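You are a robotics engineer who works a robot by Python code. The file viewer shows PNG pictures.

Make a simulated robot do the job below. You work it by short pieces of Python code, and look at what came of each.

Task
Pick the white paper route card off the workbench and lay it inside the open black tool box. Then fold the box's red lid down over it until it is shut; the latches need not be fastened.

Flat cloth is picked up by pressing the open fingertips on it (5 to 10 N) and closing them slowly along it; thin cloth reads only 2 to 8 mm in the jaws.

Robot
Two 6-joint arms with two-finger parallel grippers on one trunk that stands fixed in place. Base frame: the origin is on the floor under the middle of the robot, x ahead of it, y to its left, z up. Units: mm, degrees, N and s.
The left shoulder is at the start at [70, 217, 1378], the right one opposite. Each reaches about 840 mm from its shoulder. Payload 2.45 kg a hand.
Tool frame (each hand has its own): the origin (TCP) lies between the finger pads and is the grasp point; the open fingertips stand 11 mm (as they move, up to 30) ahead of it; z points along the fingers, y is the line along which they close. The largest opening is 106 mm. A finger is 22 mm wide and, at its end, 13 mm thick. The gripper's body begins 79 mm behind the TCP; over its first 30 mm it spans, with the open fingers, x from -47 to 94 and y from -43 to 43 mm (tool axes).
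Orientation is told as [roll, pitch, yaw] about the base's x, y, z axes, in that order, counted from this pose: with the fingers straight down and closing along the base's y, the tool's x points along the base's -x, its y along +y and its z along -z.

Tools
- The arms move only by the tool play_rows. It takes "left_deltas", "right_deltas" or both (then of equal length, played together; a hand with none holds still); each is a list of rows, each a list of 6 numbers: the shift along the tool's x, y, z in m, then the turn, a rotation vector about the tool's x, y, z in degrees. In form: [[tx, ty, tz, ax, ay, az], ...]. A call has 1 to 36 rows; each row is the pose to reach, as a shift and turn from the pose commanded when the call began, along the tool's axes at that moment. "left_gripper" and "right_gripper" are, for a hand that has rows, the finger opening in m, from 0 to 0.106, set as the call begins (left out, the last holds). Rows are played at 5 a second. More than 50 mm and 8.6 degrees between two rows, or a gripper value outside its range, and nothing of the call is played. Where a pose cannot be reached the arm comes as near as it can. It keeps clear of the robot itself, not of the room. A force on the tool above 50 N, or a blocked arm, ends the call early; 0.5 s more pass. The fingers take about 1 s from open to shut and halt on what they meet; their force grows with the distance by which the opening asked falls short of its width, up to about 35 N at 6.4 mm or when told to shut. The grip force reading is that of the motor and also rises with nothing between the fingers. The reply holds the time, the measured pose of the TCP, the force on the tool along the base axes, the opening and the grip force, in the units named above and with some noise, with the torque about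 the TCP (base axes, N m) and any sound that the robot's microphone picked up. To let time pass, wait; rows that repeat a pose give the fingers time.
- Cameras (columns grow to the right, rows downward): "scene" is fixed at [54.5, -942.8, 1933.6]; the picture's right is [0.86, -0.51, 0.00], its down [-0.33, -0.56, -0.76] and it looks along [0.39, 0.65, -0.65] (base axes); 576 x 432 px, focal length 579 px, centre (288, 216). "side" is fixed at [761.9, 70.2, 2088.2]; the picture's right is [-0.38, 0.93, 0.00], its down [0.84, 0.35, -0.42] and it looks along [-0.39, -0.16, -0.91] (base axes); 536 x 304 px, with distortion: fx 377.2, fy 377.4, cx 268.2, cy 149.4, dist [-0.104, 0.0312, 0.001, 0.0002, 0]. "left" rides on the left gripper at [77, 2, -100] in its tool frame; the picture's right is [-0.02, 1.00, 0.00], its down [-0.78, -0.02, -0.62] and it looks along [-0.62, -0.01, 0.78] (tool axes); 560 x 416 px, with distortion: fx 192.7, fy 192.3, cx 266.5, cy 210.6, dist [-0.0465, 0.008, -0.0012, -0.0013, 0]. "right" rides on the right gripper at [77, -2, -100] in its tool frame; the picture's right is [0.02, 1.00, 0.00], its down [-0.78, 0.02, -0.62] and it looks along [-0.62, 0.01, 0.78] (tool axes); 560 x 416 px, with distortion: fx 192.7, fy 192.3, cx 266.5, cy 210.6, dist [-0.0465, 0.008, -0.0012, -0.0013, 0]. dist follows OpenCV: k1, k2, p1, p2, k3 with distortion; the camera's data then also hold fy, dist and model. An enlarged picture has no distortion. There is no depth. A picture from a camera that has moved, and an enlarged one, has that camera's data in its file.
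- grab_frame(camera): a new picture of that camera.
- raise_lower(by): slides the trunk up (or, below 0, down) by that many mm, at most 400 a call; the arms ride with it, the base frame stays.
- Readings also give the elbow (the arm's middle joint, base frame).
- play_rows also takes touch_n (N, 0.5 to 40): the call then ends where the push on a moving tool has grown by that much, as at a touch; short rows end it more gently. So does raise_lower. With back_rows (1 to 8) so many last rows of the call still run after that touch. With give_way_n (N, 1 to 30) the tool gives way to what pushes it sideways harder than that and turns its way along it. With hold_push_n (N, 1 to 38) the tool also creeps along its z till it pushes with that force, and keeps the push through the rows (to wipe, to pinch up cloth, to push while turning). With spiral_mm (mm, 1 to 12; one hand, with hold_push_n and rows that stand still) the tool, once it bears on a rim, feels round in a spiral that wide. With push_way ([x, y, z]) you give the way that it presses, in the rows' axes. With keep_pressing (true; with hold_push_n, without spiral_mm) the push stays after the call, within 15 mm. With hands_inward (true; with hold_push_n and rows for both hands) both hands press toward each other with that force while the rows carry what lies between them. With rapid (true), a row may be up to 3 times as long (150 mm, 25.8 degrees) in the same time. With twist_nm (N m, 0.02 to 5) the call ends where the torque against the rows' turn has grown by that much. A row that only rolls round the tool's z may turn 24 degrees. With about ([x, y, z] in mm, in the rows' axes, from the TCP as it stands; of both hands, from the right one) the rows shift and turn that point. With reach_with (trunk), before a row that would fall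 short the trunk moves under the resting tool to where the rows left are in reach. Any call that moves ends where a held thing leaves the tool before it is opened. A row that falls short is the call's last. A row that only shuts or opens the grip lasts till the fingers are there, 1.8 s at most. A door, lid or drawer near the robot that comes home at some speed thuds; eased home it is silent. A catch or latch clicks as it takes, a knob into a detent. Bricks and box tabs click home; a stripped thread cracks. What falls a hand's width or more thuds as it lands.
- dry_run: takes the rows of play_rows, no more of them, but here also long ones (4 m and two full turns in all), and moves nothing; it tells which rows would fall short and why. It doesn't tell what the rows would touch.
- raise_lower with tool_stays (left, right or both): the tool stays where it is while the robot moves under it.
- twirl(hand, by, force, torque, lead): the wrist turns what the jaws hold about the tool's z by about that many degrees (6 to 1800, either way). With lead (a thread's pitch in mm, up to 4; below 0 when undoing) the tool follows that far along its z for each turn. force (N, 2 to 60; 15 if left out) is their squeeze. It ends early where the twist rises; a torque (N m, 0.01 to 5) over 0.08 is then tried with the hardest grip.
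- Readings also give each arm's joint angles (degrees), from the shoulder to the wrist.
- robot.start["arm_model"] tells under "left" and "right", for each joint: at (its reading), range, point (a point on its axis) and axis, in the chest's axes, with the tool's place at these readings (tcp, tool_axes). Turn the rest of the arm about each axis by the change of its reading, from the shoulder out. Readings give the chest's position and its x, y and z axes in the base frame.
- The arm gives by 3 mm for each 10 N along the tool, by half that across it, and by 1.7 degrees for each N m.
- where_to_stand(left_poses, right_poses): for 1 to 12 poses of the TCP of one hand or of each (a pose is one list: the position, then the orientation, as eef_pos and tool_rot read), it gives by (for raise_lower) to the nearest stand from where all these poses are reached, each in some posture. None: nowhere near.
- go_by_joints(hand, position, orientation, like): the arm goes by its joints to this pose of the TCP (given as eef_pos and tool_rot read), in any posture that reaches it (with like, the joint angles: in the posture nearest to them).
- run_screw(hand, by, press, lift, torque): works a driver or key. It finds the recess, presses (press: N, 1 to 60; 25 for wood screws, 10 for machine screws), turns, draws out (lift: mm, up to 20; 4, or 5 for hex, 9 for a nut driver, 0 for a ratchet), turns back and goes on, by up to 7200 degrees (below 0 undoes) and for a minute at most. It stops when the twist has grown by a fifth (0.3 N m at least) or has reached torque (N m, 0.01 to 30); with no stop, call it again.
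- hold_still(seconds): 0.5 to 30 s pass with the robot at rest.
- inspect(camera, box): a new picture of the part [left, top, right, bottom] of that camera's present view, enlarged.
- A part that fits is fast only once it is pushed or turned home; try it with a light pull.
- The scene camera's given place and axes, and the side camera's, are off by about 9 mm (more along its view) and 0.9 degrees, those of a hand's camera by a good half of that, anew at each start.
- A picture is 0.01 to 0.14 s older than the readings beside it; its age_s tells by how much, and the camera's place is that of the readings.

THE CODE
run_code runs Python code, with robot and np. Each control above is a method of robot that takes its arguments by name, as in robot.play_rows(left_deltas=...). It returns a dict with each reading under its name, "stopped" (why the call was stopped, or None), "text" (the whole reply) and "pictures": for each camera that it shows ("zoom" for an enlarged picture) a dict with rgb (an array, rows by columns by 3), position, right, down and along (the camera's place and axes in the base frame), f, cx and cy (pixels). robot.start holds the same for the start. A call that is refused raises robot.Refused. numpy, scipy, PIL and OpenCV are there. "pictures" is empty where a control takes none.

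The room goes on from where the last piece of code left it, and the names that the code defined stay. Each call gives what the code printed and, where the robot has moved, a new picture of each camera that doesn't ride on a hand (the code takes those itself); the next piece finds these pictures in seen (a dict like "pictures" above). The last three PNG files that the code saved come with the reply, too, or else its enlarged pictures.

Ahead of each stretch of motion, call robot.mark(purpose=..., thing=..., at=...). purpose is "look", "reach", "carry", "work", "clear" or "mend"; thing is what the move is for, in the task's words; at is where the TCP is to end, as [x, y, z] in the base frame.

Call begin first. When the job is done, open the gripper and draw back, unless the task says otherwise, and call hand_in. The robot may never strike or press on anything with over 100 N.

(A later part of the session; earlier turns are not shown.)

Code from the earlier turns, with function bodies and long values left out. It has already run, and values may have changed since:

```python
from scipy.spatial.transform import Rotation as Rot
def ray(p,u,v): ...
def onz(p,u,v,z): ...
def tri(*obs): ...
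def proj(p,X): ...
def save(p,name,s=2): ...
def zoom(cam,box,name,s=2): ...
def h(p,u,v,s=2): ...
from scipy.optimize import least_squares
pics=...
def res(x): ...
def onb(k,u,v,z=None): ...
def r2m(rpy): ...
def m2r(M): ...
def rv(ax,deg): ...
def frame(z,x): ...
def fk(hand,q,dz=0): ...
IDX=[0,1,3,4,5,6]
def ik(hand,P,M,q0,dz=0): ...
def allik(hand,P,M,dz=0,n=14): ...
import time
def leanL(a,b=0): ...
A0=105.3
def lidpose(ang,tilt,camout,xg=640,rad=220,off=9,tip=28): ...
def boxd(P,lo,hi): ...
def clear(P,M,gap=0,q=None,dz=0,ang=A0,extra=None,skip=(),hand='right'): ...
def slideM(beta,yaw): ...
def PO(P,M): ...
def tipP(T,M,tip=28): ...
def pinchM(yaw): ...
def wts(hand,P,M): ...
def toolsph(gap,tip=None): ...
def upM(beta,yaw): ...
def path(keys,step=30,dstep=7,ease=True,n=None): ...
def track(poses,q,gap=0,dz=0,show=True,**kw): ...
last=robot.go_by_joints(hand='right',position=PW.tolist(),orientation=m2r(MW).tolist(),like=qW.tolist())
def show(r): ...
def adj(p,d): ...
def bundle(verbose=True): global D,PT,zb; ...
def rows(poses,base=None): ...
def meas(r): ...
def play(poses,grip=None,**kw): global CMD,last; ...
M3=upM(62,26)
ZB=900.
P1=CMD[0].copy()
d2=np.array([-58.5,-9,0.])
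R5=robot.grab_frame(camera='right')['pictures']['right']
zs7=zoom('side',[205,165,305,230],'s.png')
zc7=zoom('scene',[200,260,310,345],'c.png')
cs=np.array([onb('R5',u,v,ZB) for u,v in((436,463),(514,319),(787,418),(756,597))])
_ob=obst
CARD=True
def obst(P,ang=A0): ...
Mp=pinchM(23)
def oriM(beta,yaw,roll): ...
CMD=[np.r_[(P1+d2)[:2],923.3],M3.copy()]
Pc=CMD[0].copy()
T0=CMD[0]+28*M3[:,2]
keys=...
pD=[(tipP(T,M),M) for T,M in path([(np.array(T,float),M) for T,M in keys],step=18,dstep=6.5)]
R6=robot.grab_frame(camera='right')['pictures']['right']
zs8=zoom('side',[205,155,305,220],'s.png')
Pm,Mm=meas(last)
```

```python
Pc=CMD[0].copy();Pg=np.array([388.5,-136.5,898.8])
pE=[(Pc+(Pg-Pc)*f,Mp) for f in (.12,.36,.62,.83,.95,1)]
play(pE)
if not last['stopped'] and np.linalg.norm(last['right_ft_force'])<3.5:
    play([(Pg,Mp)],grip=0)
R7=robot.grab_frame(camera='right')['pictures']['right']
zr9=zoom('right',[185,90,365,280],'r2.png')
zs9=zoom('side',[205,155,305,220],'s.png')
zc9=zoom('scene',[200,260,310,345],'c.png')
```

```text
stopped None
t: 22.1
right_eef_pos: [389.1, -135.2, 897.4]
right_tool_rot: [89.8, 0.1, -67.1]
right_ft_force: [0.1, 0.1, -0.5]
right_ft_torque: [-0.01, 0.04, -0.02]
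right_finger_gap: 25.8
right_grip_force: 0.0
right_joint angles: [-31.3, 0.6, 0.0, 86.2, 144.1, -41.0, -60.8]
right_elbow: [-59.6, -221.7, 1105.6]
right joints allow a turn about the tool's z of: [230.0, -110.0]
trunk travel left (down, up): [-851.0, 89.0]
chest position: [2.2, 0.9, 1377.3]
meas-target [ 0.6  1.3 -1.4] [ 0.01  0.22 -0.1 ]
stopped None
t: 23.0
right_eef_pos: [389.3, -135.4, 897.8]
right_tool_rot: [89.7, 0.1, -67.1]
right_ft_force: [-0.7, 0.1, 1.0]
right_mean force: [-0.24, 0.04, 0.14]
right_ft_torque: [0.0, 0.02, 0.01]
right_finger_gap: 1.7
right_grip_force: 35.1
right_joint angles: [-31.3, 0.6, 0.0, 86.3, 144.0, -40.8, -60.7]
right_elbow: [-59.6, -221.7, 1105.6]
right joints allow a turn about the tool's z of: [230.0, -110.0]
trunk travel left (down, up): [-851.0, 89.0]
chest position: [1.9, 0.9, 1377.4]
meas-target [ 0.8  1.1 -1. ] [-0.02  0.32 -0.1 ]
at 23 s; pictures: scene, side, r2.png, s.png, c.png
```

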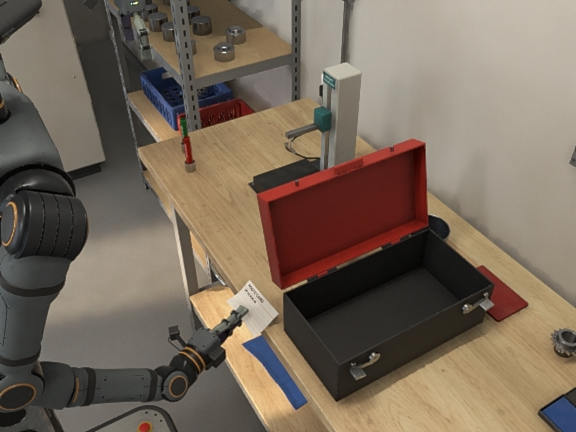

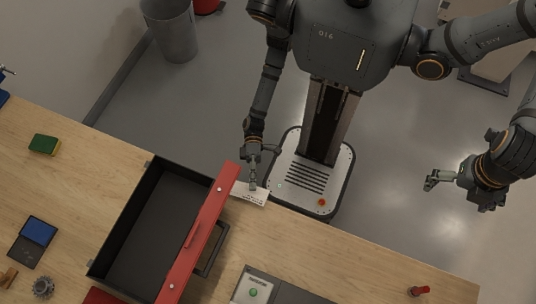

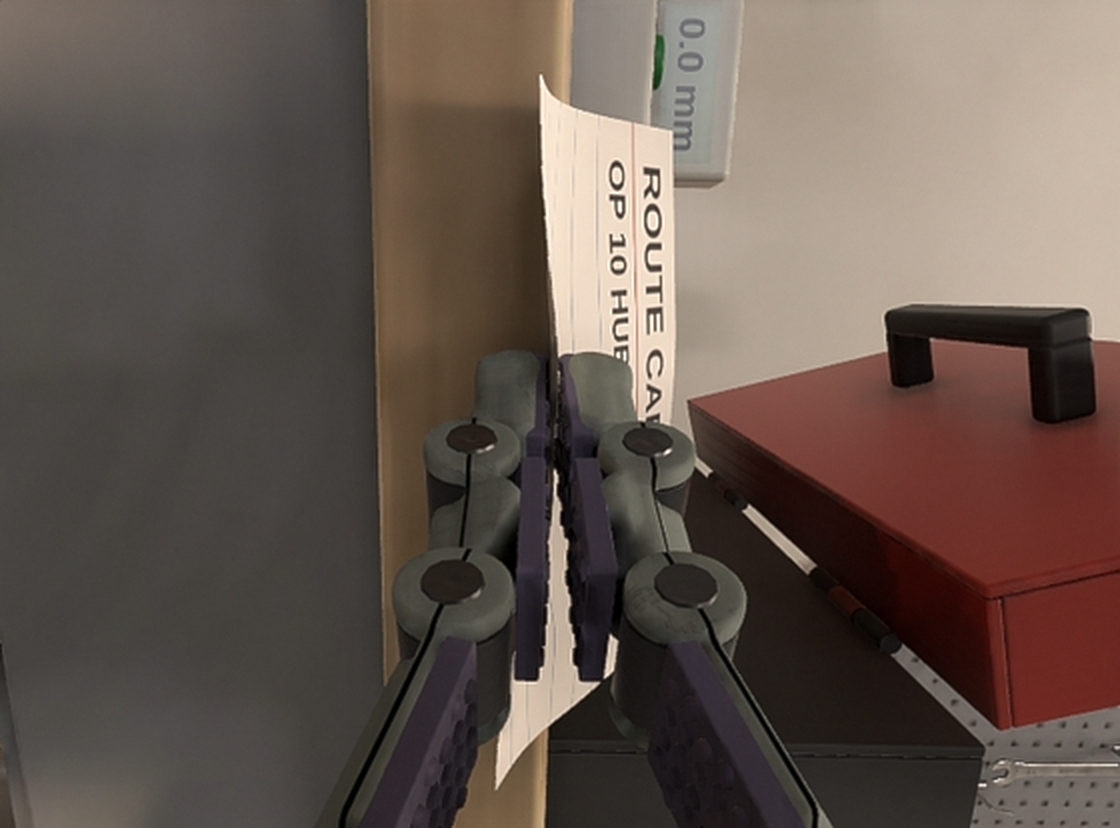

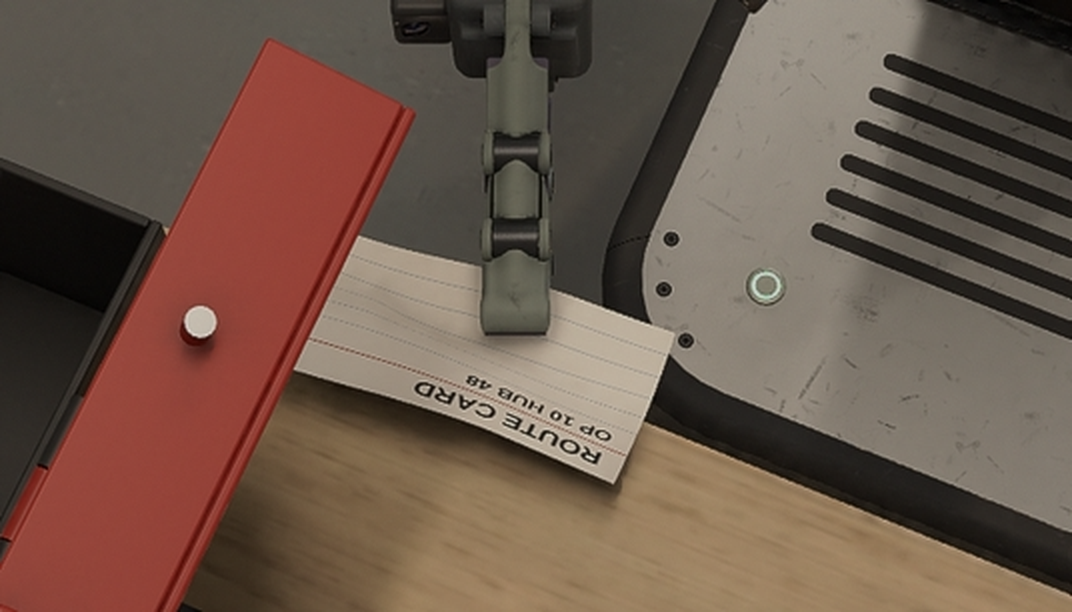

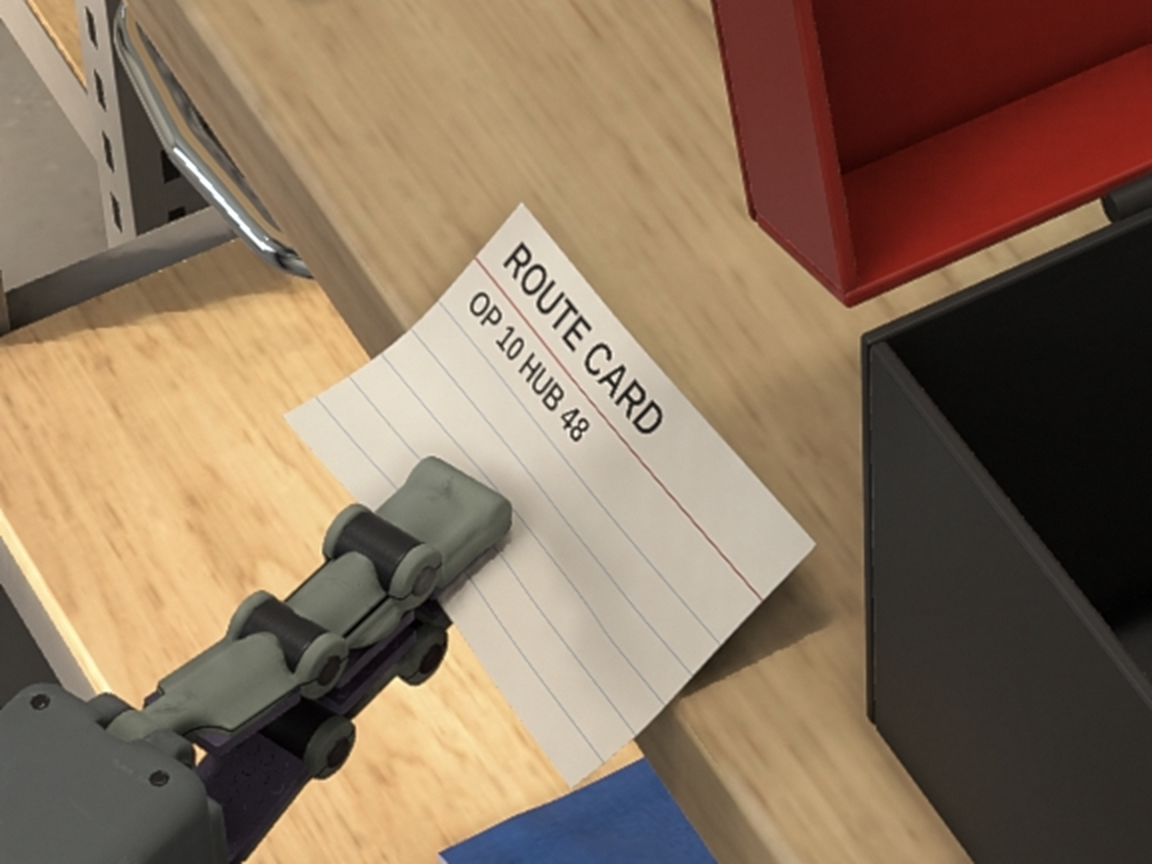

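```python
CARD=False
cc=np.array([[391,-72.5,0],[467,-67.5,0],[476,-194,0],[400,-199,0]],float);cc[:,2]=898
g=[cc[0]+(cc[1]-cc[0])*a+(cc[3]-cc[0])*b for a in(0,.5,1) for b in(0,.25,.5,.75,1)]
Pm,Mm=meas(last);EX=np.c_[(np.array(g)-Pm)@Mm,np.full(15,2.)]
q0=np.array(last['right_joint angles'])
Ml=rv([0,1,0],50)@rv([0,0,1],-4)@Mp
Pl=tipP([640,-318,985],Ml);ql,e=ik('right',Pl,Ml,[13,20,0,81,40,-55,80]);print(ql,e,clear(Pl,Ml,0,ql,extra=EX))
Pu=Pg+[-3,-1,18];qu,_=ik('right',Pu,Mp,q0)
def jopt(qa,qb,n=9,gap=0,extra=None,margin=32,dz=0,init=None,skip=(),q6max=-30,q2max=52):
    Q0=np.linspace(qa,qb,n+2)[1:-1][:,IDX] if init is None else init
    def full(x):
        Q=np.zeros((n,7));Q[:,IDX]=x.reshape(n,6);return np.r_[[qa],Q,[qb]]
    cache={}
    def ev(q):
        k=q.tobytes()
        if k not in cache:
            p,R,_=fk('right',q,dz);cache[k]=(np.r_[p+28*R[:,2],R[:,2]*130,R[:,0]*90],clear(p,R,gap,None,dz,extra=extra,skip=skip,raw=True))
        return cache[k]
    def f(x):
        Q=full(x);E=[ev(q) for q in Q];F=np.array([e[0] for e in E]);c=np.array([e[1] for e in E])[1:-1]
        cm=np.array([ev((a+b)/2)[1] for a,b in zip(Q[1:-2],Q[2:-1])])
        Qi=Q[1:-1]
        return np.r_[np.diff(F,axis=0).ravel()*.3,np.diff(F,2,axis=0).ravel()*.5,np.diff(Q,axis=0).ravel()*.5,np.diff(Q,2,axis=0).ravel(),
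          np.maximum(margin-c,0)*4,np.maximum(margin-cm,0)*4,np.maximum(-6-Qi[:,1],0)*10,np.maximum(Qi[:,1]-q2max,0)*10,np.maximum(Qi[:,3]-134,0)*10,np.maximum(Qi[:,5]-q6max,0)*10,np.maximum(-110-Qi[:,5],0)*10]
    s=least_squares(f,Q0.ravel(),max_nfev=40,diff_step=1e-4)
    return full(s.x)
def clear(P,M,gap=0,q=None,dz=0,ang=A0,extra=None,skip=(),hand='right',raw=False):
    s=toolsph(gap)
    if extra is not None:s=np.r_[s,extra]
    C=P+s[:,:3]@M.T;r=s[:,3]
    if q is not None:
        pts=fk(hand,q,dz)[2]
        arm=np.r_[np.linspace(pts[1],pts[3],6),np.linspace(pts[3],pts[4],3),np.linspace(pts[4],pts[5],7)]
        C=np.r_[C,arm];r=np.r_[r,[60]*6,[55]*3,[40]*7]
    o={k:(v-r).min() for k,v in obst(C,ang).items() if k not in skip}
    k=min(o,key=o.get);return o[k] if raw else (k,round(float(o[k]),1))
ks=[(Pu,Mp),(tipP([390,-170,985],oriM(75,28,90)),oriM(75,28,90)),(tipP([410,-265,1075],oriM(60,20,90)),oriM(60,20,90)),(tipP([500,-310,1085],oriM(48,22,95)),oriM(48,22,95)),(Pl,Ml)]
ini=[];q=qu
for P,M in path(ks,n=10,ease=False)[:-1]:
    q,e=ik('right',P,M,q);ini.append(q[IDX])
ini=np.array(ini);ini[:,3]=np.linspace(qu[4],ql[4],11)[1:-1];ini[:,5]=np.linspace(qu[6],ql[6],11)[1:-1];ini[:,4]=-40
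t0=time.time();Q=jopt(qu,ql,extra=EX,init=ini,skip=('bench',));print(time.time()-t0)
for q in Q:
    p,R,_=fk('right',q);print((p+28*R[:,2]).round(0),R[:,2].round(2),R[:,0].round(2),q[IDX].round(0),clear(p,R,0,q,extra=EX))
```

```text
[ 15.81  29.35   0.    82.27  52.88 -62.48  75.05] 3.1424064783162494e-13 ('wallL', 34.5)
0.8767104148864746
[ 411. -127.  917.] [ 0.92  0.39 -0.  ] [-0.39  0.92  0.  ] [-34.   1.  91. 143. -39. -58.] ('bench', 13.6)
[ 383. -129.  917.] [ 0.85  0.51 -0.15] [-0.48  0.86  0.19] [-40.   8. 101. 127. -34. -29.] ('bench', -5.8)
[ 354. -132.  918.] [ 0.75  0.59 -0.3 ] [-0.49  0.8   0.35] [-45.  16. 110. 112. -31.   1.] ('bench', 3.9)
[ 326. -135.  920.] [ 0.63  0.64 -0.44] [-0.44  0.76  0.48] [-49.  26. 117.  96. -30.  30.] ('bench', 39.3)
[ 301. -140.  922.] [ 0.52  0.65 -0.56] [-0.34  0.76  0.56] [-52.  35. 124.  81. -30.  59.] ('bench', 76.5)
[ 281. -148.  923.] [ 0.41  0.62 -0.67] [-0.21  0.78  0.59] [-54.  44. 129.  69. -32.  85.] ('bench', 110.7)
[ 271. -161.  919.] [ 0.33  0.56 -0.76] [-0.05  0.82  0.58] [-53.  51. 132.  59. -36. 108.] ('bench', 129.4)
[ 280. -181.  912.] [ 0.3   0.48 -0.82] [0.13 0.83 0.54] [-50.  52. 132.  53. -42. 124.] ('bench', 117.3)
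[ 320. -213.  909.] [ 0.29  0.42 -0.86] [0.2  0.85 0.48] [-41.  52. 127.  55. -49. 128.] ('bench', 74.8)
[ 421. -258.  925.] [ 0.38  0.36 -0.85] [0.06 0.91 0.41] [-23.  46. 116.  57. -58. 112.] ('bench', -21.1)
[ 640. -318.  985.] [ 0.61  0.33 -0.72] [-0.21  0.95  0.25] [ 16.  29.  82.  53. -62.  75.] ('wallL', 34.5)
at 23 s; pictures: none, as the robot has not moved
```

```python
def jopt(qa,qb,Tref,init,gap=0,extra=None,margin=30,dz=0,skip=(),q6max=-30,q2max=50,wT=.6):
    n=len(Tref)
    def full(x):
        Q=np.zeros((n,7));Q[:,IDX]=x.reshape(n,6);return np.r_[[qa],Q,[qb]]
    cache={}
    def ev(q):
        k=q.tobytes()
        if k not in cache:
            p,R,_=fk('right',q,dz);cache[k]=(np.r_[p+28*R[:,2],R[:,2]*130,R[:,0]*90],clear(p,R,gap,None,dz,extra=extra,skip=skip,raw=True))
        return cache[k]
    def f(x):
        Q=full(x);E=[ev(q) for q in Q];F=np.array([e[0] for e in E]);c=np.array([e[1] for e in E])[1:-1];Qi=Q[1:-1]
        return np.r_[(F[1:-1,:3]-Tref).ravel()*wT,np.diff(F[:,3:],axis=0).ravel()*.7,np.diff(F,2,axis=0).ravel()*.7,np.diff(Q,axis=0).ravel()*.7,np.diff(Q,2,axis=0).ravel()*1.5,
          np.maximum(margin-c,0)*4,np.maximum(-6-Qi[:,1],0)*10,np.maximum(Qi[:,1]-q2max,0)*10,np.maximum(Qi[:,3]-134,0)*10,np.maximum(Qi[:,5]-q6max,0)*10,np.maximum(-110-Qi[:,5],0)*10]
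    s=least_squares(f,init.ravel(),max_nfev=60,diff_step=1e-4)
    return full(s.x)
ks=[(np.array(T,float),Mp) for T in [Pu+28*Mp[:,2],(392,-160,978),(390,-232,1050),(425,-292,1093),(510,-315,1097),(595,-318,1048),(640,-318,985)]]
n=20;Tref=np.array([p for p,_ in path(ks,n=n+1,ease=False)[:-1]])
ini=np.linspace(qu,ql,n+2)[1:-1][:,IDX];ini[:,2]+=40*np.sin(np.linspace(0,np.pi,n+2)[1:-1])
Q=jopt(qu,ql,Tref,ini,extra=EX,skip=('bench',))
for q in Q:
    p,R,_=fk('right',q);print((p+28*R[:,2]).round(0),R[:,2].round(2),R[:,0].round(2),q[IDX].round(0),clear(p,R,0,q,extra=EX))
```

```text
[ 411. -127.  917.] [ 0.92  0.39 -0.  ] [-0.39  0.92  0.  ] [-34.   1.  91. 143. -39. -58.] ('bench', 13.6)
[ 407. -128.  934.] [0.87 0.5  0.02] [-0.5   0.87  0.  ] [-34.   6.  94. 139. -42. -50.] ('bench', 27.4)
[ 403. -128.  950.] [0.8  0.6  0.02] [-0.6   0.8  -0.01] [-34.  11.  97. 135. -44. -43.] ('wallN', 34.6)
[ 399. -126.  964.] [ 0.72  0.69 -0.01] [-0.69  0.72 -0.05] [-34.  17. 100. 130. -46. -37.] ('wallN', 39.6)
[ 391. -122.  976.] [ 0.63  0.77 -0.07] [-0.77  0.62 -0.15] [-33.  22. 104. 124. -47. -33.] ('lid', 29.9)
[ 383. -115.  989.] [ 0.53  0.83 -0.16] [-0.83  0.48 -0.29] [-33.  28. 109. 116. -47. -30.] ('lid', 28.1)
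[ 382. -118. 1005.] [ 0.46  0.85 -0.26] [-0.84  0.33 -0.42] [-33.  36. 115. 110. -46. -27.] ('lid', 29.0)
[ 380. -121. 1022.] [ 0.42  0.84 -0.34] [-0.84  0.22 -0.49] [-34.  44. 121. 107. -42. -24.] ('lid', 28.8)
[ 377. -119. 1038.] [ 0.41  0.84 -0.36] [-0.86  0.22 -0.46] [-35.  50. 124. 108. -38. -19.] ('lid', 29.1)
[ 376. -114. 1047.] [ 0.39  0.85 -0.35] [-0.9   0.27 -0.35] [-34.  51. 125. 109. -39. -10.] ('lid', 28.7)
[ 399. -125. 1045.] [ 0.42  0.84 -0.35] [-0.91  0.37 -0.2 ] [-30.  49. 122. 107. -41.   1.] ('lid', 5.8)
[ 483. -221. 1027.] [ 0.64  0.68 -0.36] [-0.71  0.7   0.05] [-25.  53. 110. 116. -30.  15.] ('lid', -7.8)
[ 448. -159. 1026.] [ 0.69  0.68 -0.24] [-0.59  0.73  0.35] [-32.  38. 117. 110. -28.  28.] ('wallL', 3.6)
[ 446. -133. 1012.] [ 0.75  0.62 -0.2 ] [-0.48  0.73  0.48] [-33.  23. 117.  99. -29.  35.] ('wallN', 22.6)
[ 467. -121. 1000.] [ 0.78  0.58 -0.21] [-0.44  0.77  0.47] [-29.  14. 114.  87. -31.  39.] ('lid', 25.6)
[ 488. -101.  996.] [ 0.8   0.55 -0.24] [-0.44  0.81  0.39] [-26.   5. 113.  74. -34.  40.] ('lid', 26.1)
[518. -63. 990.] [ 0.82  0.51 -0.26] [-0.41  0.85  0.34] [-21.  -8. 109.  59. -36.  39.] ('lid', 24.8)
[575. -52. 991.] [ 0.82  0.49 -0.31] [-0.44  0.87  0.22] [-10. -10. 102.  47. -38.  42.] ('lid', 1.2)
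[ 624. -230. 1038.] [ 0.74  0.43 -0.52] [-0.52  0.85 -0.03] [  5.  26. 100.  55. -51.  55.] ('lid', -9.7)
[ 639. -309. 1041.] [ 0.7   0.32 -0.63] [-0.44  0.9  -0.03] [ 11.  34.  94.  55. -57.  61.] ('wallL', 27.6)
[ 640. -317. 1017.] [ 0.66  0.32 -0.68] [-0.35  0.93  0.11] [ 14.  32.  88.  55. -61.  68.] ('wallL', 33.9)
[ 640. -318.  985.] [ 0.61  0.33 -0.72] [-0.21  0.95  0.25] [ 16.  29.  82.  53. -62.  75.] ('wallL', 34.5)
at 23 s; pictures: none, as the robot has not moved
```

```python
Q=jopt(qu,ql,Tref,ini,extra=EX,skip=('bench',),margin=-1e3,wT=1)
Q=jopt(qu,ql,Tref,Q[1:-1][:,IDX],extra=EX,skip=('bench',),wT=1)
for q in Q:
    p,R,_=fk('right',q);print((p+28*R[:,2]).round(0),R[:,2].round(2),R[:,0].round(2),q[IDX].round(0),clear(p,R,0,q,extra=EX))
def resample(poses,step=30,dstep=6.5): return path(poses,step=step,dstep=dstep)
pF=[(Pg+[0,0,4],Mp),(Pg+[-1,0,11],Mp)]+[fk('right',q)[:2] for q in Q[1:]]
pF[2]=((pF[2][0]*.75+Pu*.25),pF[2][1])
Pl2=tipP([644,-318,968],Ml);pF+=[(Pl*.3+Pl2*.7,Ml),(Pl2,Ml)]
def steps(ps):
    ps=[tuple(CMD)]+ps
    print([(round(float(np.linalg.norm(a[0]-b[0]))),round(float(np.degrees(Rot.from_matrix(a[1].T@b[1]).magnitude())),1)) for a,b in zip(ps,ps[1:])])
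steps(pF);print(robot.dry_run(right_deltas=rows(pF))['text'])
```

```text
[ 411. -127.  917.] [ 0.92  0.39 -0.  ] [-0.39  0.92  0.  ] [-34.   1.  91. 143. -39. -58.] ('bench', 13.6)
[ 402. -129.  938.] [0.88 0.48 0.07] [-0.47  0.88 -0.05] [-34.   5.  92. 143. -45. -58.] ('wallL', 29.5)
[ 390. -134.  958.] [0.83 0.54 0.14] [-0.53  0.84 -0.08] [-35.   9.  93. 146. -51. -59.] ('wallN', 29.4)
[ 372. -144.  979.] [0.8  0.57 0.21] [-0.56  0.82 -0.1 ] [-36.  12.  93. 150. -56. -61.] ('wallN', 27.5)
[ 361. -166. 1001.] [0.78 0.56 0.29] [-0.56  0.83 -0.1 ] [-38.  17.  94. 157. -60. -63.] ('wallN', 27.0)
[ 366. -192. 1024.] [0.75 0.57 0.34] [-0.57  0.81 -0.09] [-37.  22.  94. 163. -63. -63.] ('wallN', 28.5)
[ 374. -216. 1039.] [0.71 0.59 0.37] [-0.63  0.78 -0.04] [-35.  28.  92. 168. -66. -58.] ('lid', 29.1)
[ 380. -236. 1053.] [0.67 0.64 0.38] [-0.7   0.72  0.02] [-34.  33.  91. 170. -69. -51.] ('lid', 28.9)
[ 391. -254. 1066.] [0.62 0.69 0.37] [-0.76  0.64  0.09] [-31.  39.  89. 172. -70. -42.] ('lid', 30.6)
[ 404. -271. 1079.] [0.58 0.73 0.35] [-0.81  0.57  0.15] [-28.  43.  87. 172. -72. -33.] ('lid', 29.9)
[ 420. -287. 1089.] [0.55 0.77 0.31] [-0.84  0.5   0.22] [-25.  47.  85. 171. -74. -25.] ('lid', 32.0)
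[ 440. -300. 1094.] [0.53 0.81 0.26] [-0.84  0.46  0.27] [-20.  49.  82. 168. -74. -16.] ('lid', 29.7)
[ 463. -308. 1097.] [0.52 0.84 0.19] [-0.84  0.45  0.32] [-15.  50.  79. 162. -73.  -8.] ('lid', 32.9)
[ 489. -311. 1098.] [0.51 0.85 0.1 ] [-0.82  0.45  0.36] [ -9.  50.  78. 155. -72.   1.] ('wallN', 29.9)
[ 515. -314. 1097.] [ 0.52  0.86 -0.01] [-0.79  0.48  0.39] [ -4.  50.  77. 146. -70.  10.] ('wallN', 29.5)
[ 538. -316. 1090.] [ 0.53  0.84 -0.13] [-0.74  0.54  0.41] [ -0.  50.  77. 136. -67.  18.] ('lid', 31.1)
[ 560. -320. 1078.] [ 0.55  0.79 -0.26] [-0.68  0.61  0.41] [  3.  49.  78. 125. -63.  28.] ('lid', 29.9)
[ 579. -324. 1064.] [ 0.58  0.72 -0.38] [-0.6   0.69  0.39] [  6.  48.  80. 112. -61.  37.] ('lid', 29.8)
[ 598. -328. 1047.] [ 0.6   0.63 -0.49] [-0.52  0.77  0.36] [  9.  45.  81.  98. -60.  47.] ('wallL', 28.9)
[ 614. -324. 1028.] [ 0.61  0.54 -0.58] [-0.43  0.84  0.33] [ 11.  40.  82.  83. -60.  57.] ('wallL', 28.9)
[ 628. -320. 1007.] [ 0.61  0.44 -0.66] [-0.33  0.9   0.29] [ 14.  35.  83.  68. -61.  66.] ('wallL', 30.5)
[ 640. -318.  985.] [ 0.61  0.33 -0.72] [-0.21  0.95  0.25] [ 16.  29.  82.  53. -62.  75.] ('wallL', 34.5)
[(4, 0.0), (7, 0.0), (23, 7.4), (28, 6.1), (27, 4.8), (32, 4.4), (34, 3.9), (31, 4.9), (26, 6.5), (26, 6.9), (27, 6.6), (26, 5.9), (26, 5.4), (26, 5.3), (26, 5.6), (26, 6.5), (23, 7.4), (22, 8.1), (22, 8.3), (23, 8.2), (24, 7.5), (24, 7.8), (24, 8.4), (12, 0.0), (5, 0.0)]
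right hand would fall short: row 8, 9, 10, 11, 12, 13, 14, 15, 16, 17 (row 8: joint 4 at its end (1 is at the shoulder); short by 23.0 mm and 3.0 degrees; another posture of the arm reaches the last pose; with reach_with the robot looks for a place from which the rows are in reach)
at 23 s; pictures: scene, side
```

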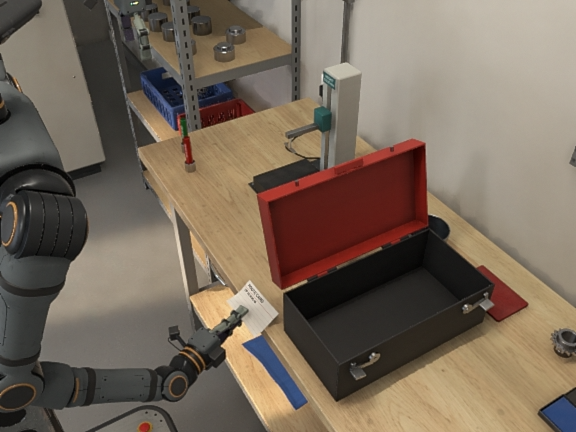

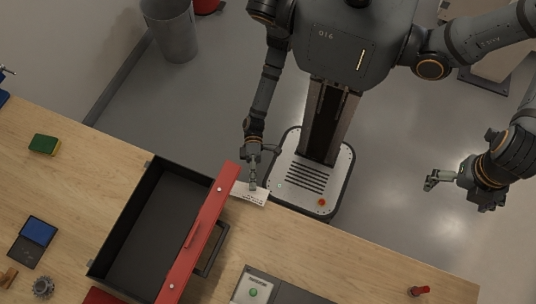

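```python
def layM(p,g=-4): return rv([0,0,1],g+4)@rv([0,1,0],p)@rv([0,0,1],-4)@Mp
Ml=layM(50,-10)
ks=[(Pg+28*Mp[:,2],Mp),((412,-126,922),oriM(88,24,90)),((402,-140,975),oriM(72,28,92)),((398,-190,1040),oriM(55,22,92)),((415,-262,1092),oriM(43,8,90)),((490,-306,1108),oriM(39,6,92)),((585,-316,1060),oriM(39,14,100)),((642,-318,968),Ml)]
pF=[(tipP(T,M),M) for T,M in path([(np.array(T,float),M) for T,M in ks],step=26,dstep=5.5)]
print(m2r(Ml),Ml[:,2],Ml[:,0])
track(pF,q0,0,extra=EX);steps(pF);print(robot.dry_run(right_deltas=rows(pF))['text'])
```

```text
[ 41.59  14.44 -83.52] [ 0.64  0.26 -0.72] [-0.11  0.96  0.25]
   [ 387. -137.  912.] [-33.   1.  91. 141. -38. -57.] err 0.0 ('bench', 8.8)
   [ 385. -139.  934.] [-37.   3. 100. 134. -33. -48.] err 0.0 ('bench', 25.6)
   [ 382. -143.  954.] [-41.   6. 109. 119. -27. -30.] err 0.0 ('wallL', 25.4)
   [ 379. -148.  971.] [-43.   9. 117. 100. -22.  -8.] err 0.0 ('wallL', 21.4)
   [ 378. -154.  988.] [-45.  14. 124.  75. -21.  22.] err 0.0 ('wallL', 15.3)
   [ 377. -165. 1010.] [-46.  22. 131.  48. -22.  55.] err 0.0 ('wallN', 2.8)
   [ 377. -179. 1031.] [-47.  35. 138.  24. -25.  91.] err 0.0 ('wallN', 0.9)
   [ 377. -195. 1052.] [-49.  58. 143.  -0. -31. 135.] err 0.0 ('wallN', 6.0)
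   [ 378. -211. 1070.] [-49.  84. 144. -13. -38. 172.] err 15.0 ('wallN', 13.5)
   [ 382. -229. 1086.] [-44.  90. 144.  -2. -42. 172.] err 29.0 ('lid', 13.7)
   [ 388. -248. 1101.] [-36.  90. 144.  13. -47. 164.] err 36.4 ('lid', 8.1)
   [ 398. -267. 1114.] [-29.  90. 144.  26. -53. 159.] err 35.8 ('lid', 3.6)
   [ 415. -283. 1121.] [-24.  90. 144.  32. -57. 157.] err 28.8 ('lid', 21.8)
   [ 437. -295. 1126.] [-20.  90. 140.  39. -56. 152.] err 23.7 ('lid', 32.8)
   [ 461. -305. 1129.] [-17.  90. 135.  45. -53. 147.] err 15.1 ('lid', 40.7)
   [ 485. -310. 1128.] [-16.  90. 131.  51. -49. 142.] err 1.8 ('lid', 45.7)
   [ 509. -314. 1121.] [ -4.  60. 125.  48. -68. 118.] err 0.0 ('lid', 47.0)
   [ 531. -317. 1109.] [  2.  49. 119.  45. -73. 109.] err 0.0 ('lid', 44.6)
   [ 552. -319. 1095.] [  5.  42. 114.  43. -74. 102.] err 0.0 ('wallR', 35.2)
   [ 571. -321. 1078.] [  8.  37. 108.  42. -73.  98.] err 0.0 ('wallR', 28.9)
   [ 588. -322. 1059.] [ 10.  34. 102.  42. -70.  93.] err 0.0 ('wallR', 29.3)
   [ 602. -323. 1038.] [ 11.  31.  96.  43. -67.  90.] err 0.0 ('wallR', 29.9)
   [ 614. -324. 1016.] [ 13.  29.  90.  44. -63.  86.] err 0.0 ('wallR', 30.8)
   [ 621. -325.  998.] [ 13.  28.  86.  46. -60.  83.] err 0.0 ('wallR', 31.6)
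   [ 624. -325.  988.] [ 14.  27.  83.  47. -59.  81.] err 0.0 ('bench', 23.5)
[(13, 1.1), (23, 3.1), (21, 5.3), (17, 5.3), (19, 5.3), (24, 5.3), (26, 5.2), (25, 5.2), (24, 5.3), (25, 4.9), (25, 4.6), (25, 4.5), (25, 2.6), (25, 1.3), (25, 0.9), (25, 1.0), (25, 1.1), (25, 1.2), (25, 1.3), (25, 1.7), (25, 2.0), (25, 2.1), (25, 2.0), (19, 1.5), (10, 0.7)]
right hand would fall short: row 9, 10, 11, 12, 13, 14, 15, 16, 17 (row 9: joint 3 at its end (1 is at the shoulder); short by 18.0 mm and 4.0 degrees; another posture of the arm reaches the last pose; with reach_with the robot looks for a place from which the rows are in reach)
at 23 s; pictures: scene, side
```

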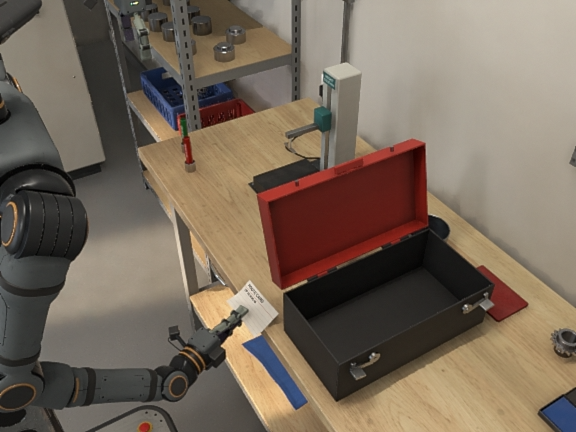

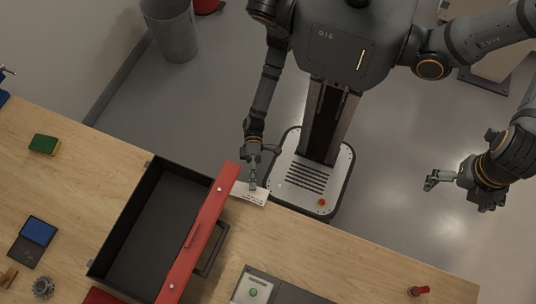

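```python
def jopt(qa,qb,Tref,init,gap=0,extra=None,margin=30,dz=0,skip=(),q6max=-30,q2max=50,wT=.6,wO=1.5):
    n=len(Tref)
    def full(x):
        Q=np.zeros((n,7));Q[:,IDX]=x.reshape(n,6);return np.r_[[qa],Q,[qb]]
    cache={}
    def ev(q):
        k=q.tobytes()
        if k not in cache:
            p,R,_=fk('right',q,dz);cache[k]=(np.r_[p+28*R[:,2],R[:,2]*130,R[:,0]*90],clear(p,R,gap,None,dz,extra=extra,skip=skip,raw=True))
        return cache[k]
    def f(x):
        Q=full(x);E=[ev(q) for q in Q];F=np.array([e[0] for e in E]);c=np.array([e[1] for e in E])[1:-1];Qi=Q[1:-1]
        return np.r_[(F[1:-1,:3]-Tref).ravel()*wT,np.diff(F[:,3:],axis=0).ravel()*wO,np.diff(F,2,axis=0).ravel()*1.5,np.diff(Q,axis=0).ravel()*.7,np.diff(Q,2,axis=0).ravel()*1.5,
          np.maximum(margin-c,0)*4,np.maximum(-6-Qi[:,1],0)*10,np.maximum(Qi[:,1]-q2max,0)*10,np.maximum(Qi[:,3]-134,0)*10,np.maximum(Qi[:,4]-156,0)*10,np.maximum(Qi[:,5]-q6max,0)*10,np.maximum(-110-Qi[:,5],0)*10]
    s=least_squares(f,init.ravel(),max_nfev=60,diff_step=1e-4)
    return full(s.x)
Pl=tipP([642,-318,985],Ml);ql,e=ik('right',Pl,Ml,ql)
ks=[(np.array(T,float),Mp) for T in [Pu+28*Mp[:,2],(378,-150,978),(372,-215,1040),(420,-292,1076),(510,-318,1082),(595,-320,1042),(642,-318,985)]]
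n=20;Tref=np.array([p for p,_ in path(ks,n=n+1,ease=False)[:-1]])
Q=jopt(qu,ql,Tref,Q[1:-1][:,IDX],extra=EX,skip=('bench',),margin=-1e3,wT=1,q2max=58)
Q=jopt(qu,ql,Tref,Q[1:-1][:,IDX],extra=EX,skip=('bench',),margin=27,wT=1,q2max=58)
for q in Q:
    p,R,_=fk('right',q);print((p+28*R[:,2]).round(0),R[:,2].round(2),R[:,0].round(2),q[IDX].round(0),clear(p,R,0,q,extra=EX))
pF=[(Pg+[0,0,4],Mp),(Pg+[-2,0,15],Mp)]+[fk('right',q)[:2] for q in Q[1:]]
Pl2=tipP([648,-318,968],Ml);pF+=[(Pl*.3+Pl2*.7,Ml),(Pl2,Ml)]
steps(pF);print(robot.dry_run(right_deltas=rows(pF))['text'])
```

```text
[ 411. -127.  917.] [ 0.92  0.39 -0.  ] [-0.39  0.92  0.  ] [-34.   1.  91. 143. -39. -58.] ('bench', 13.6)
[ 398. -133.  938.] [0.87 0.48 0.03] [-0.48  0.87  0.03] [-36.   7.  95. 142. -42. -51.] ('wallL', 26.2)
[ 387. -141.  960.] [0.82 0.57 0.05] [-0.57  0.82  0.05] [-37.  13.  98. 142. -45. -45.] ('wallN', 25.9)
[ 378. -151.  981.] [0.75 0.65 0.07] [-0.66  0.75  0.08] [-38.  21. 100. 145. -48. -40.] ('wallN', 24.8)
[ 371. -163. 1000.] [0.68 0.73 0.08] [-0.74  0.67  0.12] [-38.  29. 101. 148. -51. -35.] ('wallN', 22.4)
[ 365. -178. 1014.] [0.6  0.8  0.08] [-0.8   0.58  0.16] [-38.  36. 101. 152. -55. -31.] ('wallN', 17.5)
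[ 366. -196. 1028.] [0.52 0.85 0.08] [-0.85  0.5   0.19] [-36.  43.  99. 154. -60. -26.] ('wallN', 9.0)
[ 382. -223. 1044.] [0.46 0.89 0.07] [-0.88  0.44  0.2 ] [-31.  49.  95. 157. -65. -22.] ('wallL', 8.4)
[ 390. -248. 1052.] [0.41 0.91 0.05] [-0.89  0.39  0.24] [-28.  53.  91. 157. -69. -17.] ('wallN', 12.0)
[ 400. -264. 1062.] [0.37 0.93 0.02] [-0.9   0.36  0.26] [-25.  56.  89. 156. -72. -13.] ('wallN', 18.8)
[ 415. -281. 1069.] [ 0.37  0.93 -0.02] [-0.89  0.36  0.3 ] [-22.  57.  86. 155. -73.  -8.] ('lid', 26.0)
[ 436. -297. 1074.] [ 0.38  0.92 -0.07] [-0.86  0.38  0.33] [-18.  58.  84. 153. -73.  -2.] ('lid', 25.9)
[ 460. -311. 1077.] [ 0.41  0.9  -0.13] [-0.83  0.43  0.35] [-14.  59.  82. 149. -71.   4.] ('lid', 21.5)
[ 483. -316. 1079.] [ 0.43  0.88 -0.2 ] [-0.8   0.48  0.37] [-10.  59.  82. 143. -69.  12.] ('lid', 25.7)
[ 506. -318. 1079.] [ 0.46  0.84 -0.28] [-0.75  0.54  0.38] [ -7.  58.  84. 135. -65.  20.] ('lid', 26.8)
[ 530. -319. 1076.] [ 0.5   0.79 -0.36] [-0.69  0.61  0.38] [ -3.  57.  85. 126. -62.  29.] ('lid', 27.0)
[ 553. -321. 1069.] [ 0.53  0.72 -0.44] [-0.62  0.69  0.38] [  0.  54.  86. 115. -60.  39.] ('lid', 27.1)
[ 574. -323. 1058.] [ 0.57  0.65 -0.51] [-0.54  0.76  0.36] [  4.  50.  87. 102. -58.  49.] ('wallL', 25.8)
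[ 594. -322. 1043.] [ 0.6   0.56 -0.58] [-0.45  0.83  0.34] [  7.  45.  88.  88. -58.  59.] ('wallL', 26.4)
[ 611. -321. 1025.] [ 0.62  0.47 -0.63] [-0.34  0.88  0.32] [ 10.  40.  88.  74. -59.  68.] ('wallL', 29.3)
[ 627. -319. 1005.] [ 0.63  0.37 -0.68] [-0.23  0.93  0.29] [ 12.  34.  87.  60. -60.  76.] ('wallL', 33.4)
[ 642. -318.  985.] [ 0.64  0.26 -0.72] [-0.11  0.96  0.25] [ 14.  28.  85.  47. -61.  83.] ('wallR', 32.1)
[(4, 0.0), (11, 0.0), (29, 6.3), (25, 6.4), (25, 6.6), (24, 6.7), (23, 6.5), (23, 6.0), (37, 4.0), (29, 4.2), (23, 3.2), (24, 2.9), (27, 3.5), (28, 4.3), (23, 4.9), (22, 5.6), (22, 6.2), (23, 6.6), (23, 6.9), (23, 6.9), (24, 7.0), (24, 7.3), (24, 7.6), (13, 0.0), (5, 0.0)]
every row is in reach
at 23 s; pictures: scene, side
```

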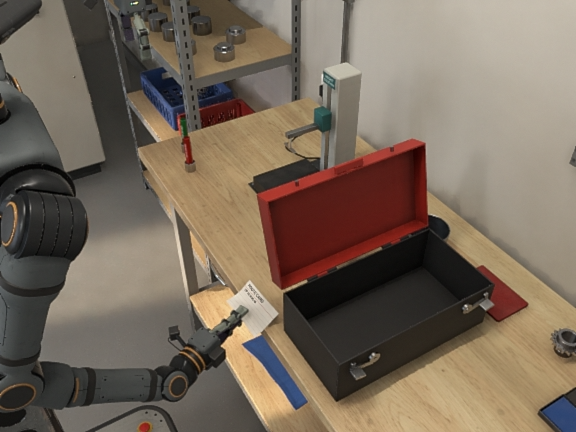

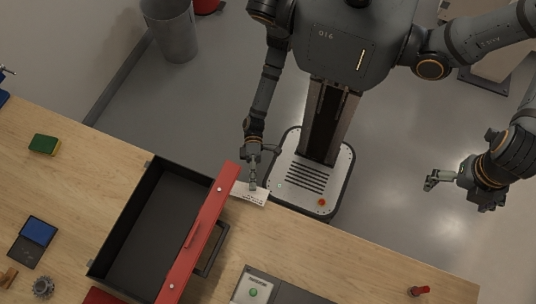

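```python
DZ=80
Pl=tipP([625,-318,1010],Ml);ql2,e=ik('right',Pl,Ml,ql,DZ);print(ql2,e)
Tst=fk('right',q0,DZ)[0]+28*Mp[:,2]
ks=[(np.array(T,float),Mp) for T in [Tst,(372,-160,1012),(368,-230,1055),(420,-300,1080),(505,-320,1085),(575,-320,1055),(625,-318,1010)]]
n=17;Tref=np.array([p for p,_ in path(ks,n=n+1,ease=False)[:-1]])
ini=Q[4:-1][:,IDX]
Q2=jopt(q0,ql2,Tref,ini,extra=EX,skip=('bench',),margin=-1e3,wT=1,q2max=58,dz=DZ)
Q2=jopt(q0,ql2,Tref,Q2[1:-1][:,IDX],extra=EX,skip=('bench',),margin=27,wT=1,q2max=58,dz=DZ)
for q in Q2:
    p,R,_=fk('right',q,DZ);print((p+28*R[:,2]).round(0),R[:,2].round(2),R[:,0].round(2),q[IDX].round(0),clear(p,R,0,q,DZ,extra=EX))
```

```text
[ 10.03  26.19   0.    81.41  47.72 -53.93  78.45] 2.6065430455609427e-13
[ 415. -125.  979.] [ 0.92  0.39 -0.  ] [-0.39  0.92 -0.  ] [-31.   1.  86. 144. -41. -61.] ('wallL', 28.0)
[ 390. -133.  991.] [ 0.88  0.47 -0.  ] [-0.47  0.88  0.01] [-35.   5.  91. 142. -43. -55.] ('wallN', 25.4)
[ 369. -147. 1004.] [ 0.84  0.54 -0.01] [-0.54  0.84  0.02] [-39.  12.  94. 144. -45. -51.] ('wallN', 25.4)
[ 358. -166. 1020.] [ 0.8   0.6  -0.02] [-0.6   0.8   0.02] [-41.  20.  97. 147. -46. -48.] ('wallN', 25.8)
[ 355. -188. 1035.] [ 0.74  0.67 -0.03] [-0.67  0.74  0.02] [-42.  29.  99. 151. -47. -46.] ('wallN', 25.8)
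[ 360. -211. 1048.] [ 0.68  0.73 -0.04] [-0.73  0.69  0.03] [-41.  38.  98. 155. -49. -43.] ('wallN', 26.2)
[ 371. -234. 1056.] [ 0.63  0.78 -0.07] [-0.77  0.63  0.05] [-39.  45.  96. 156. -52. -38.] ('wallN', 26.4)
[ 385. -257. 1063.] [ 0.59  0.8  -0.11] [-0.8   0.59  0.1 ] [-36.  50.  93. 156. -55. -31.] ('wallN', 27.9)
[ 401. -280. 1069.] [ 0.56  0.81 -0.15] [-0.8   0.58  0.16] [-33.  54.  90. 156. -56. -24.] ('lid', 29.7)
[ 420. -300. 1075.] [ 0.56  0.8  -0.2 ] [-0.77  0.59  0.22] [-30.  57.  89. 155. -56. -17.] ('lid', 26.7)
[ 444. -315. 1080.] [ 0.57  0.78 -0.25] [-0.74  0.62  0.26] [-27.  58.  87. 151. -54.  -8.] ('lid', 24.9)
[ 469. -320. 1082.] [ 0.58  0.75 -0.31] [-0.7   0.66  0.29] [-22.  58.  88. 144. -51.   2.] ('lid', 30.5)
[ 494. -322. 1083.] [ 0.59  0.71 -0.38] [-0.64  0.7   0.31] [-18.  57.  89. 134. -48.  14.] ('lid', 32.3)
[ 518. -322. 1080.] [ 0.61  0.66 -0.44] [-0.58  0.75  0.31] [-13.  54.  90. 120. -46.  27.] ('lid', 32.5)
[ 542. -321. 1072.] [ 0.63  0.59 -0.5 ] [-0.51  0.8   0.31] [ -8.  49.  90. 105. -46.  40.] ('lid', 31.7)
[ 565. -321. 1061.] [ 0.64  0.52 -0.56] [-0.43  0.85  0.3 ] [ -3.  44.  89.  90. -48.  51.] ('wallL', 28.3)
[ 586. -320. 1046.] [ 0.65  0.44 -0.62] [-0.33  0.9   0.29] [  1.  38.  87.  75. -50.  62.] ('wallL', 30.3)
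[ 606. -319. 1029.] [ 0.65  0.35 -0.67] [-0.23  0.93  0.27] [  6.  32.  85.  61. -52.  70.] ('wallL', 34.3)
[ 625. -318. 1010.] [ 0.64  0.26 -0.72] [-0.11  0.96  0.25] [ 10.  26.  81.  48. -54.  78.] ('wallR', 32.1)
at 23 s; pictures: none, as the robot has not moved
```

```python
Pl=tipP([642,-318,985],Ml)
ks=[(np.array(T,float),Mp) for T in [Pu+28*Mp[:,2],(368,-148,975),(352,-205,1045),(415,-292,1082),(510,-320,1084),(595,-320,1042),(642,-318,985)]]
n=21;Tref=np.array([p for p,_ in path(ks,n=n+1,ease=False)[:-1]])
ini=np.array([np.interp(np.linspace(0,1,n+2),np.linspace(0,1,len(Q)),Q[:,j]) for j in IDX]).T[1:-1]
Q3=jopt(qu,ql,Tref,ini,extra=EX,skip=('bench',),margin=-1e3,wT=1.5,q2max=60)
Q3=jopt(qu,ql,Tref,Q3[1:-1][:,IDX],extra=EX,skip=('bench',),margin=27,wT=1.5,q2max=60)
for q in Q3:
    p,R,_=fk('right',q);print((p+28*R[:,2]).round(0),R[:,2].round(2),R[:,0].round(2),q[IDX].round(0),clear(p,R,0,q,extra=EX),clear(p,R,0,q))
pF=[(Pg+[0,0,4],Mp),(Pg+[-2,0,15],Mp)]+[fk('right',q)[:2] for q in Q3[1:]]
Pl2=tipP([648,-318,968],Ml);pF+=[(Pl*.3+Pl2*.7,Ml),(Pl2,Ml)]
steps(pF);print(robot.dry_run(right_deltas=rows(pF))['text'])
```

```text
[ 411. -127.  917.] [ 0.92  0.39 -0.  ] [-0.39  0.92  0.  ] [-34.   1.  91. 143. -39. -58.] ('bench', 13.6) ('bench', 13.6)
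[ 395. -132.  935.] [0.88 0.47 0.05] [-0.47  0.88 -0.04] [-36.   6.  93. 144. -44. -58.] ('wallN', 26.8) ('bench', 37.1)
[ 379. -139.  955.] [0.83 0.55 0.1 ] [-0.54  0.83 -0.08] [-37.  11.  95. 145. -49. -58.] ('wallN', 27.8) ('bench', 60.7)
[ 366. -148.  974.] [0.77 0.62 0.15] [-0.61  0.78 -0.12] [-38.  17.  96. 148. -54. -58.] ('wallN', 29.8) ('bench', 83.5)
[ 355. -161.  994.] [0.69 0.69 0.19] [-0.68  0.72 -0.16] [-38.  23.  96. 151. -59. -57.] ('lid', 25.3) ('lid', 103.0)
[ 350. -176. 1014.] [0.61 0.76 0.22] [-0.74  0.65 -0.19] [-37.  30.  95. 154. -64. -56.] ('lid', 26.7) ('lid', 103.3)
[ 348. -193. 1032.] [0.52 0.82 0.24] [-0.8   0.56 -0.21] [-35.  36.  94. 156. -70. -54.] ('lid', 26.1) ('lid', 103.7)
[ 352. -212. 1046.] [0.43 0.87 0.24] [-0.85  0.48 -0.21] [-31.  41.  91. 157. -75. -50.] ('lid', 25.5) ('lid', 99.3)
[ 362. -232. 1057.] [0.36 0.91 0.21] [-0.9   0.4  -0.19] [-28.  45.  88. 156. -78. -44.] ('lid', 29.5) ('lid', 90.9)
[ 376. -251. 1066.] [0.33 0.93 0.17] [-0.92  0.35 -0.15] [-24.  49.  86. 156. -80. -38.] ('lid', 29.6) ('wallN', 83.2)
[ 392. -270. 1074.] [0.32 0.94 0.11] [-0.94  0.33 -0.09] [-22.  53.  84. 156. -80. -32.] ('lid', 33.9) ('wallN', 70.8)
[ 410. -288. 1080.] [0.34 0.94 0.05] [-0.94  0.34 -0.03] [-20.  56.  83. 156. -79. -26.] ('lid', 37.2) ('wallN', 61.9)
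[ 430. -302. 1083.] [ 0.36  0.93 -0.03] [-0.93  0.36  0.03] [-18.  58.  83. 155. -76. -20.] ('lid', 34.7) ('wallN', 52.4)
[ 453. -313. 1085.] [ 0.39  0.91 -0.1 ] [-0.91  0.4   0.09] [-15.  60.  82. 151. -73. -12.] ('lid', 25.3) ('wallN', 46.3)
[ 479. -318. 1085.] [ 0.43  0.88 -0.18] [-0.88  0.46  0.15] [-12.  60.  83. 146. -68.  -4.] ('lid', 27.4) ('wallN', 46.0)
[ 504. -320. 1083.] [ 0.47  0.84 -0.27] [-0.83  0.53  0.19] [ -8.  60.  84. 139. -64.   6.] ('lid', 28.8) ('wallN', 49.0)
[ 529. -321. 1079.] [ 0.51  0.78 -0.35] [-0.77  0.6   0.22] [ -5.  58.  86. 129. -60.  18.] ('lid', 28.8) ('wallN', 54.2)
[ 552. -322. 1071.] [ 0.55  0.72 -0.43] [-0.69  0.68  0.24] [ -1.  55.  87. 117. -57.  30.] ('lid', 28.5) ('wallR', 56.8)
[ 574. -323. 1059.] [ 0.59  0.64 -0.5 ] [-0.6   0.76  0.26] [  2.  51.  88. 103. -56.  42.] ('wallL', 26.1) ('wallR', 55.9)
[ 594. -322. 1044.] [ 0.61  0.55 -0.56] [-0.5   0.82  0.27] [  6.  46.  89.  89. -56.  54.] ('wallL', 26.7) ('wallR', 53.2)
[ 612. -321. 1026.] [ 0.63  0.46 -0.62] [-0.38  0.88  0.27] [  9.  40.  88.  74. -58.  65.] ('wallL', 29.8) ('wallR', 51.9)
[ 628. -319. 1006.] [ 0.64  0.36 -0.68] [-0.25  0.93  0.26] [ 12.  34.  87.  60. -59.  75.] ('wallR', 33.6) ('wallR', 51.8)
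[ 642. -318.  985.] [ 0.64  0.26 -0.72] [-0.11  0.96  0.25] [ 14.  28.  85.  47. -61.  83.] ('wallR', 32.1) ('lid', 46.0)
[(4, 0.0), (11, 0.0), (27, 6.5), (24, 6.3), (25, 6.3), (25, 6.3), (25, 6.6), (25, 6.4), (26, 5.9), (27, 5.2), (27, 4.7), (27, 4.7), (26, 5.2), (25, 5.7), (25, 6.0), (25, 6.4), (25, 6.9), (24, 7.2), (23, 7.4), (23, 7.5), (24, 7.6), (24, 7.9), (24, 8.2), (25, 8.5), (13, 0.0), (5, 0.0)]
every row is in reach
at 23 s; pictures: scene, side
```

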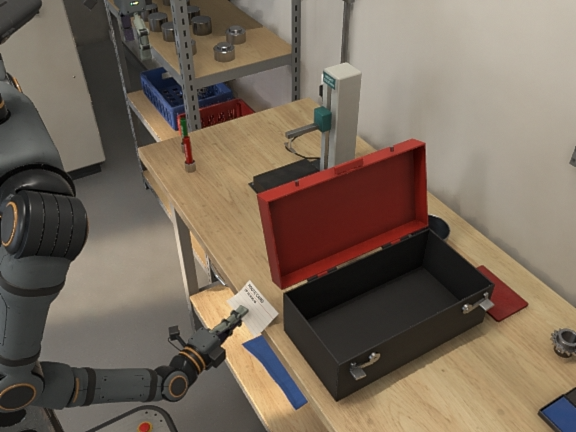

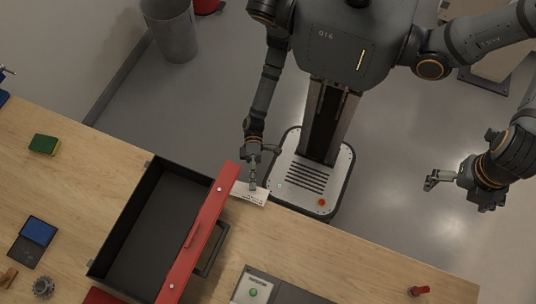

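```python
robot.mark(purpose='carry',thing='route card',at=[632,-325,965])
play([(Pg+[0,0,4],Mp),(Pg+[-1,0,12],Mp),(Pg+[-3,-1,19],Mp)])
zr9=zoom('right',[185,90,365,280],'r2.png')
zc9=zoom('scene',[200,260,310,345],'c.png')
```

```text
stopped None
t: 24.2
right_eef_pos: [386.3, -137.8, 916.8]
right_tool_rot: [89.7, 0.0, -67.1]
right_ft_force: [0.5, -0.8, -1.7]
right_ft_torque: [-0.02, 0.02, -0.02]
right_finger_gap: 1.7
right_grip_force: 35.4
right_joint angles: [-34.2, 0.9, 0.0, 92.1, 142.2, -38.4, -57.9]
right_elbow: [-73.6, -220.4, 1114.9]
right joints allow a turn about the tool's z of: [230.0, -110.0]
trunk travel left (down, up): [-851.0, 89.0]
chest position: [2.0, 0.9, 1377.3]
meas-target [ 0.8 -0.3 -1. ] [-0.12  0.28 -0.1 ]
at 24 s; pictures: scene, side, r2.png, c.png
```

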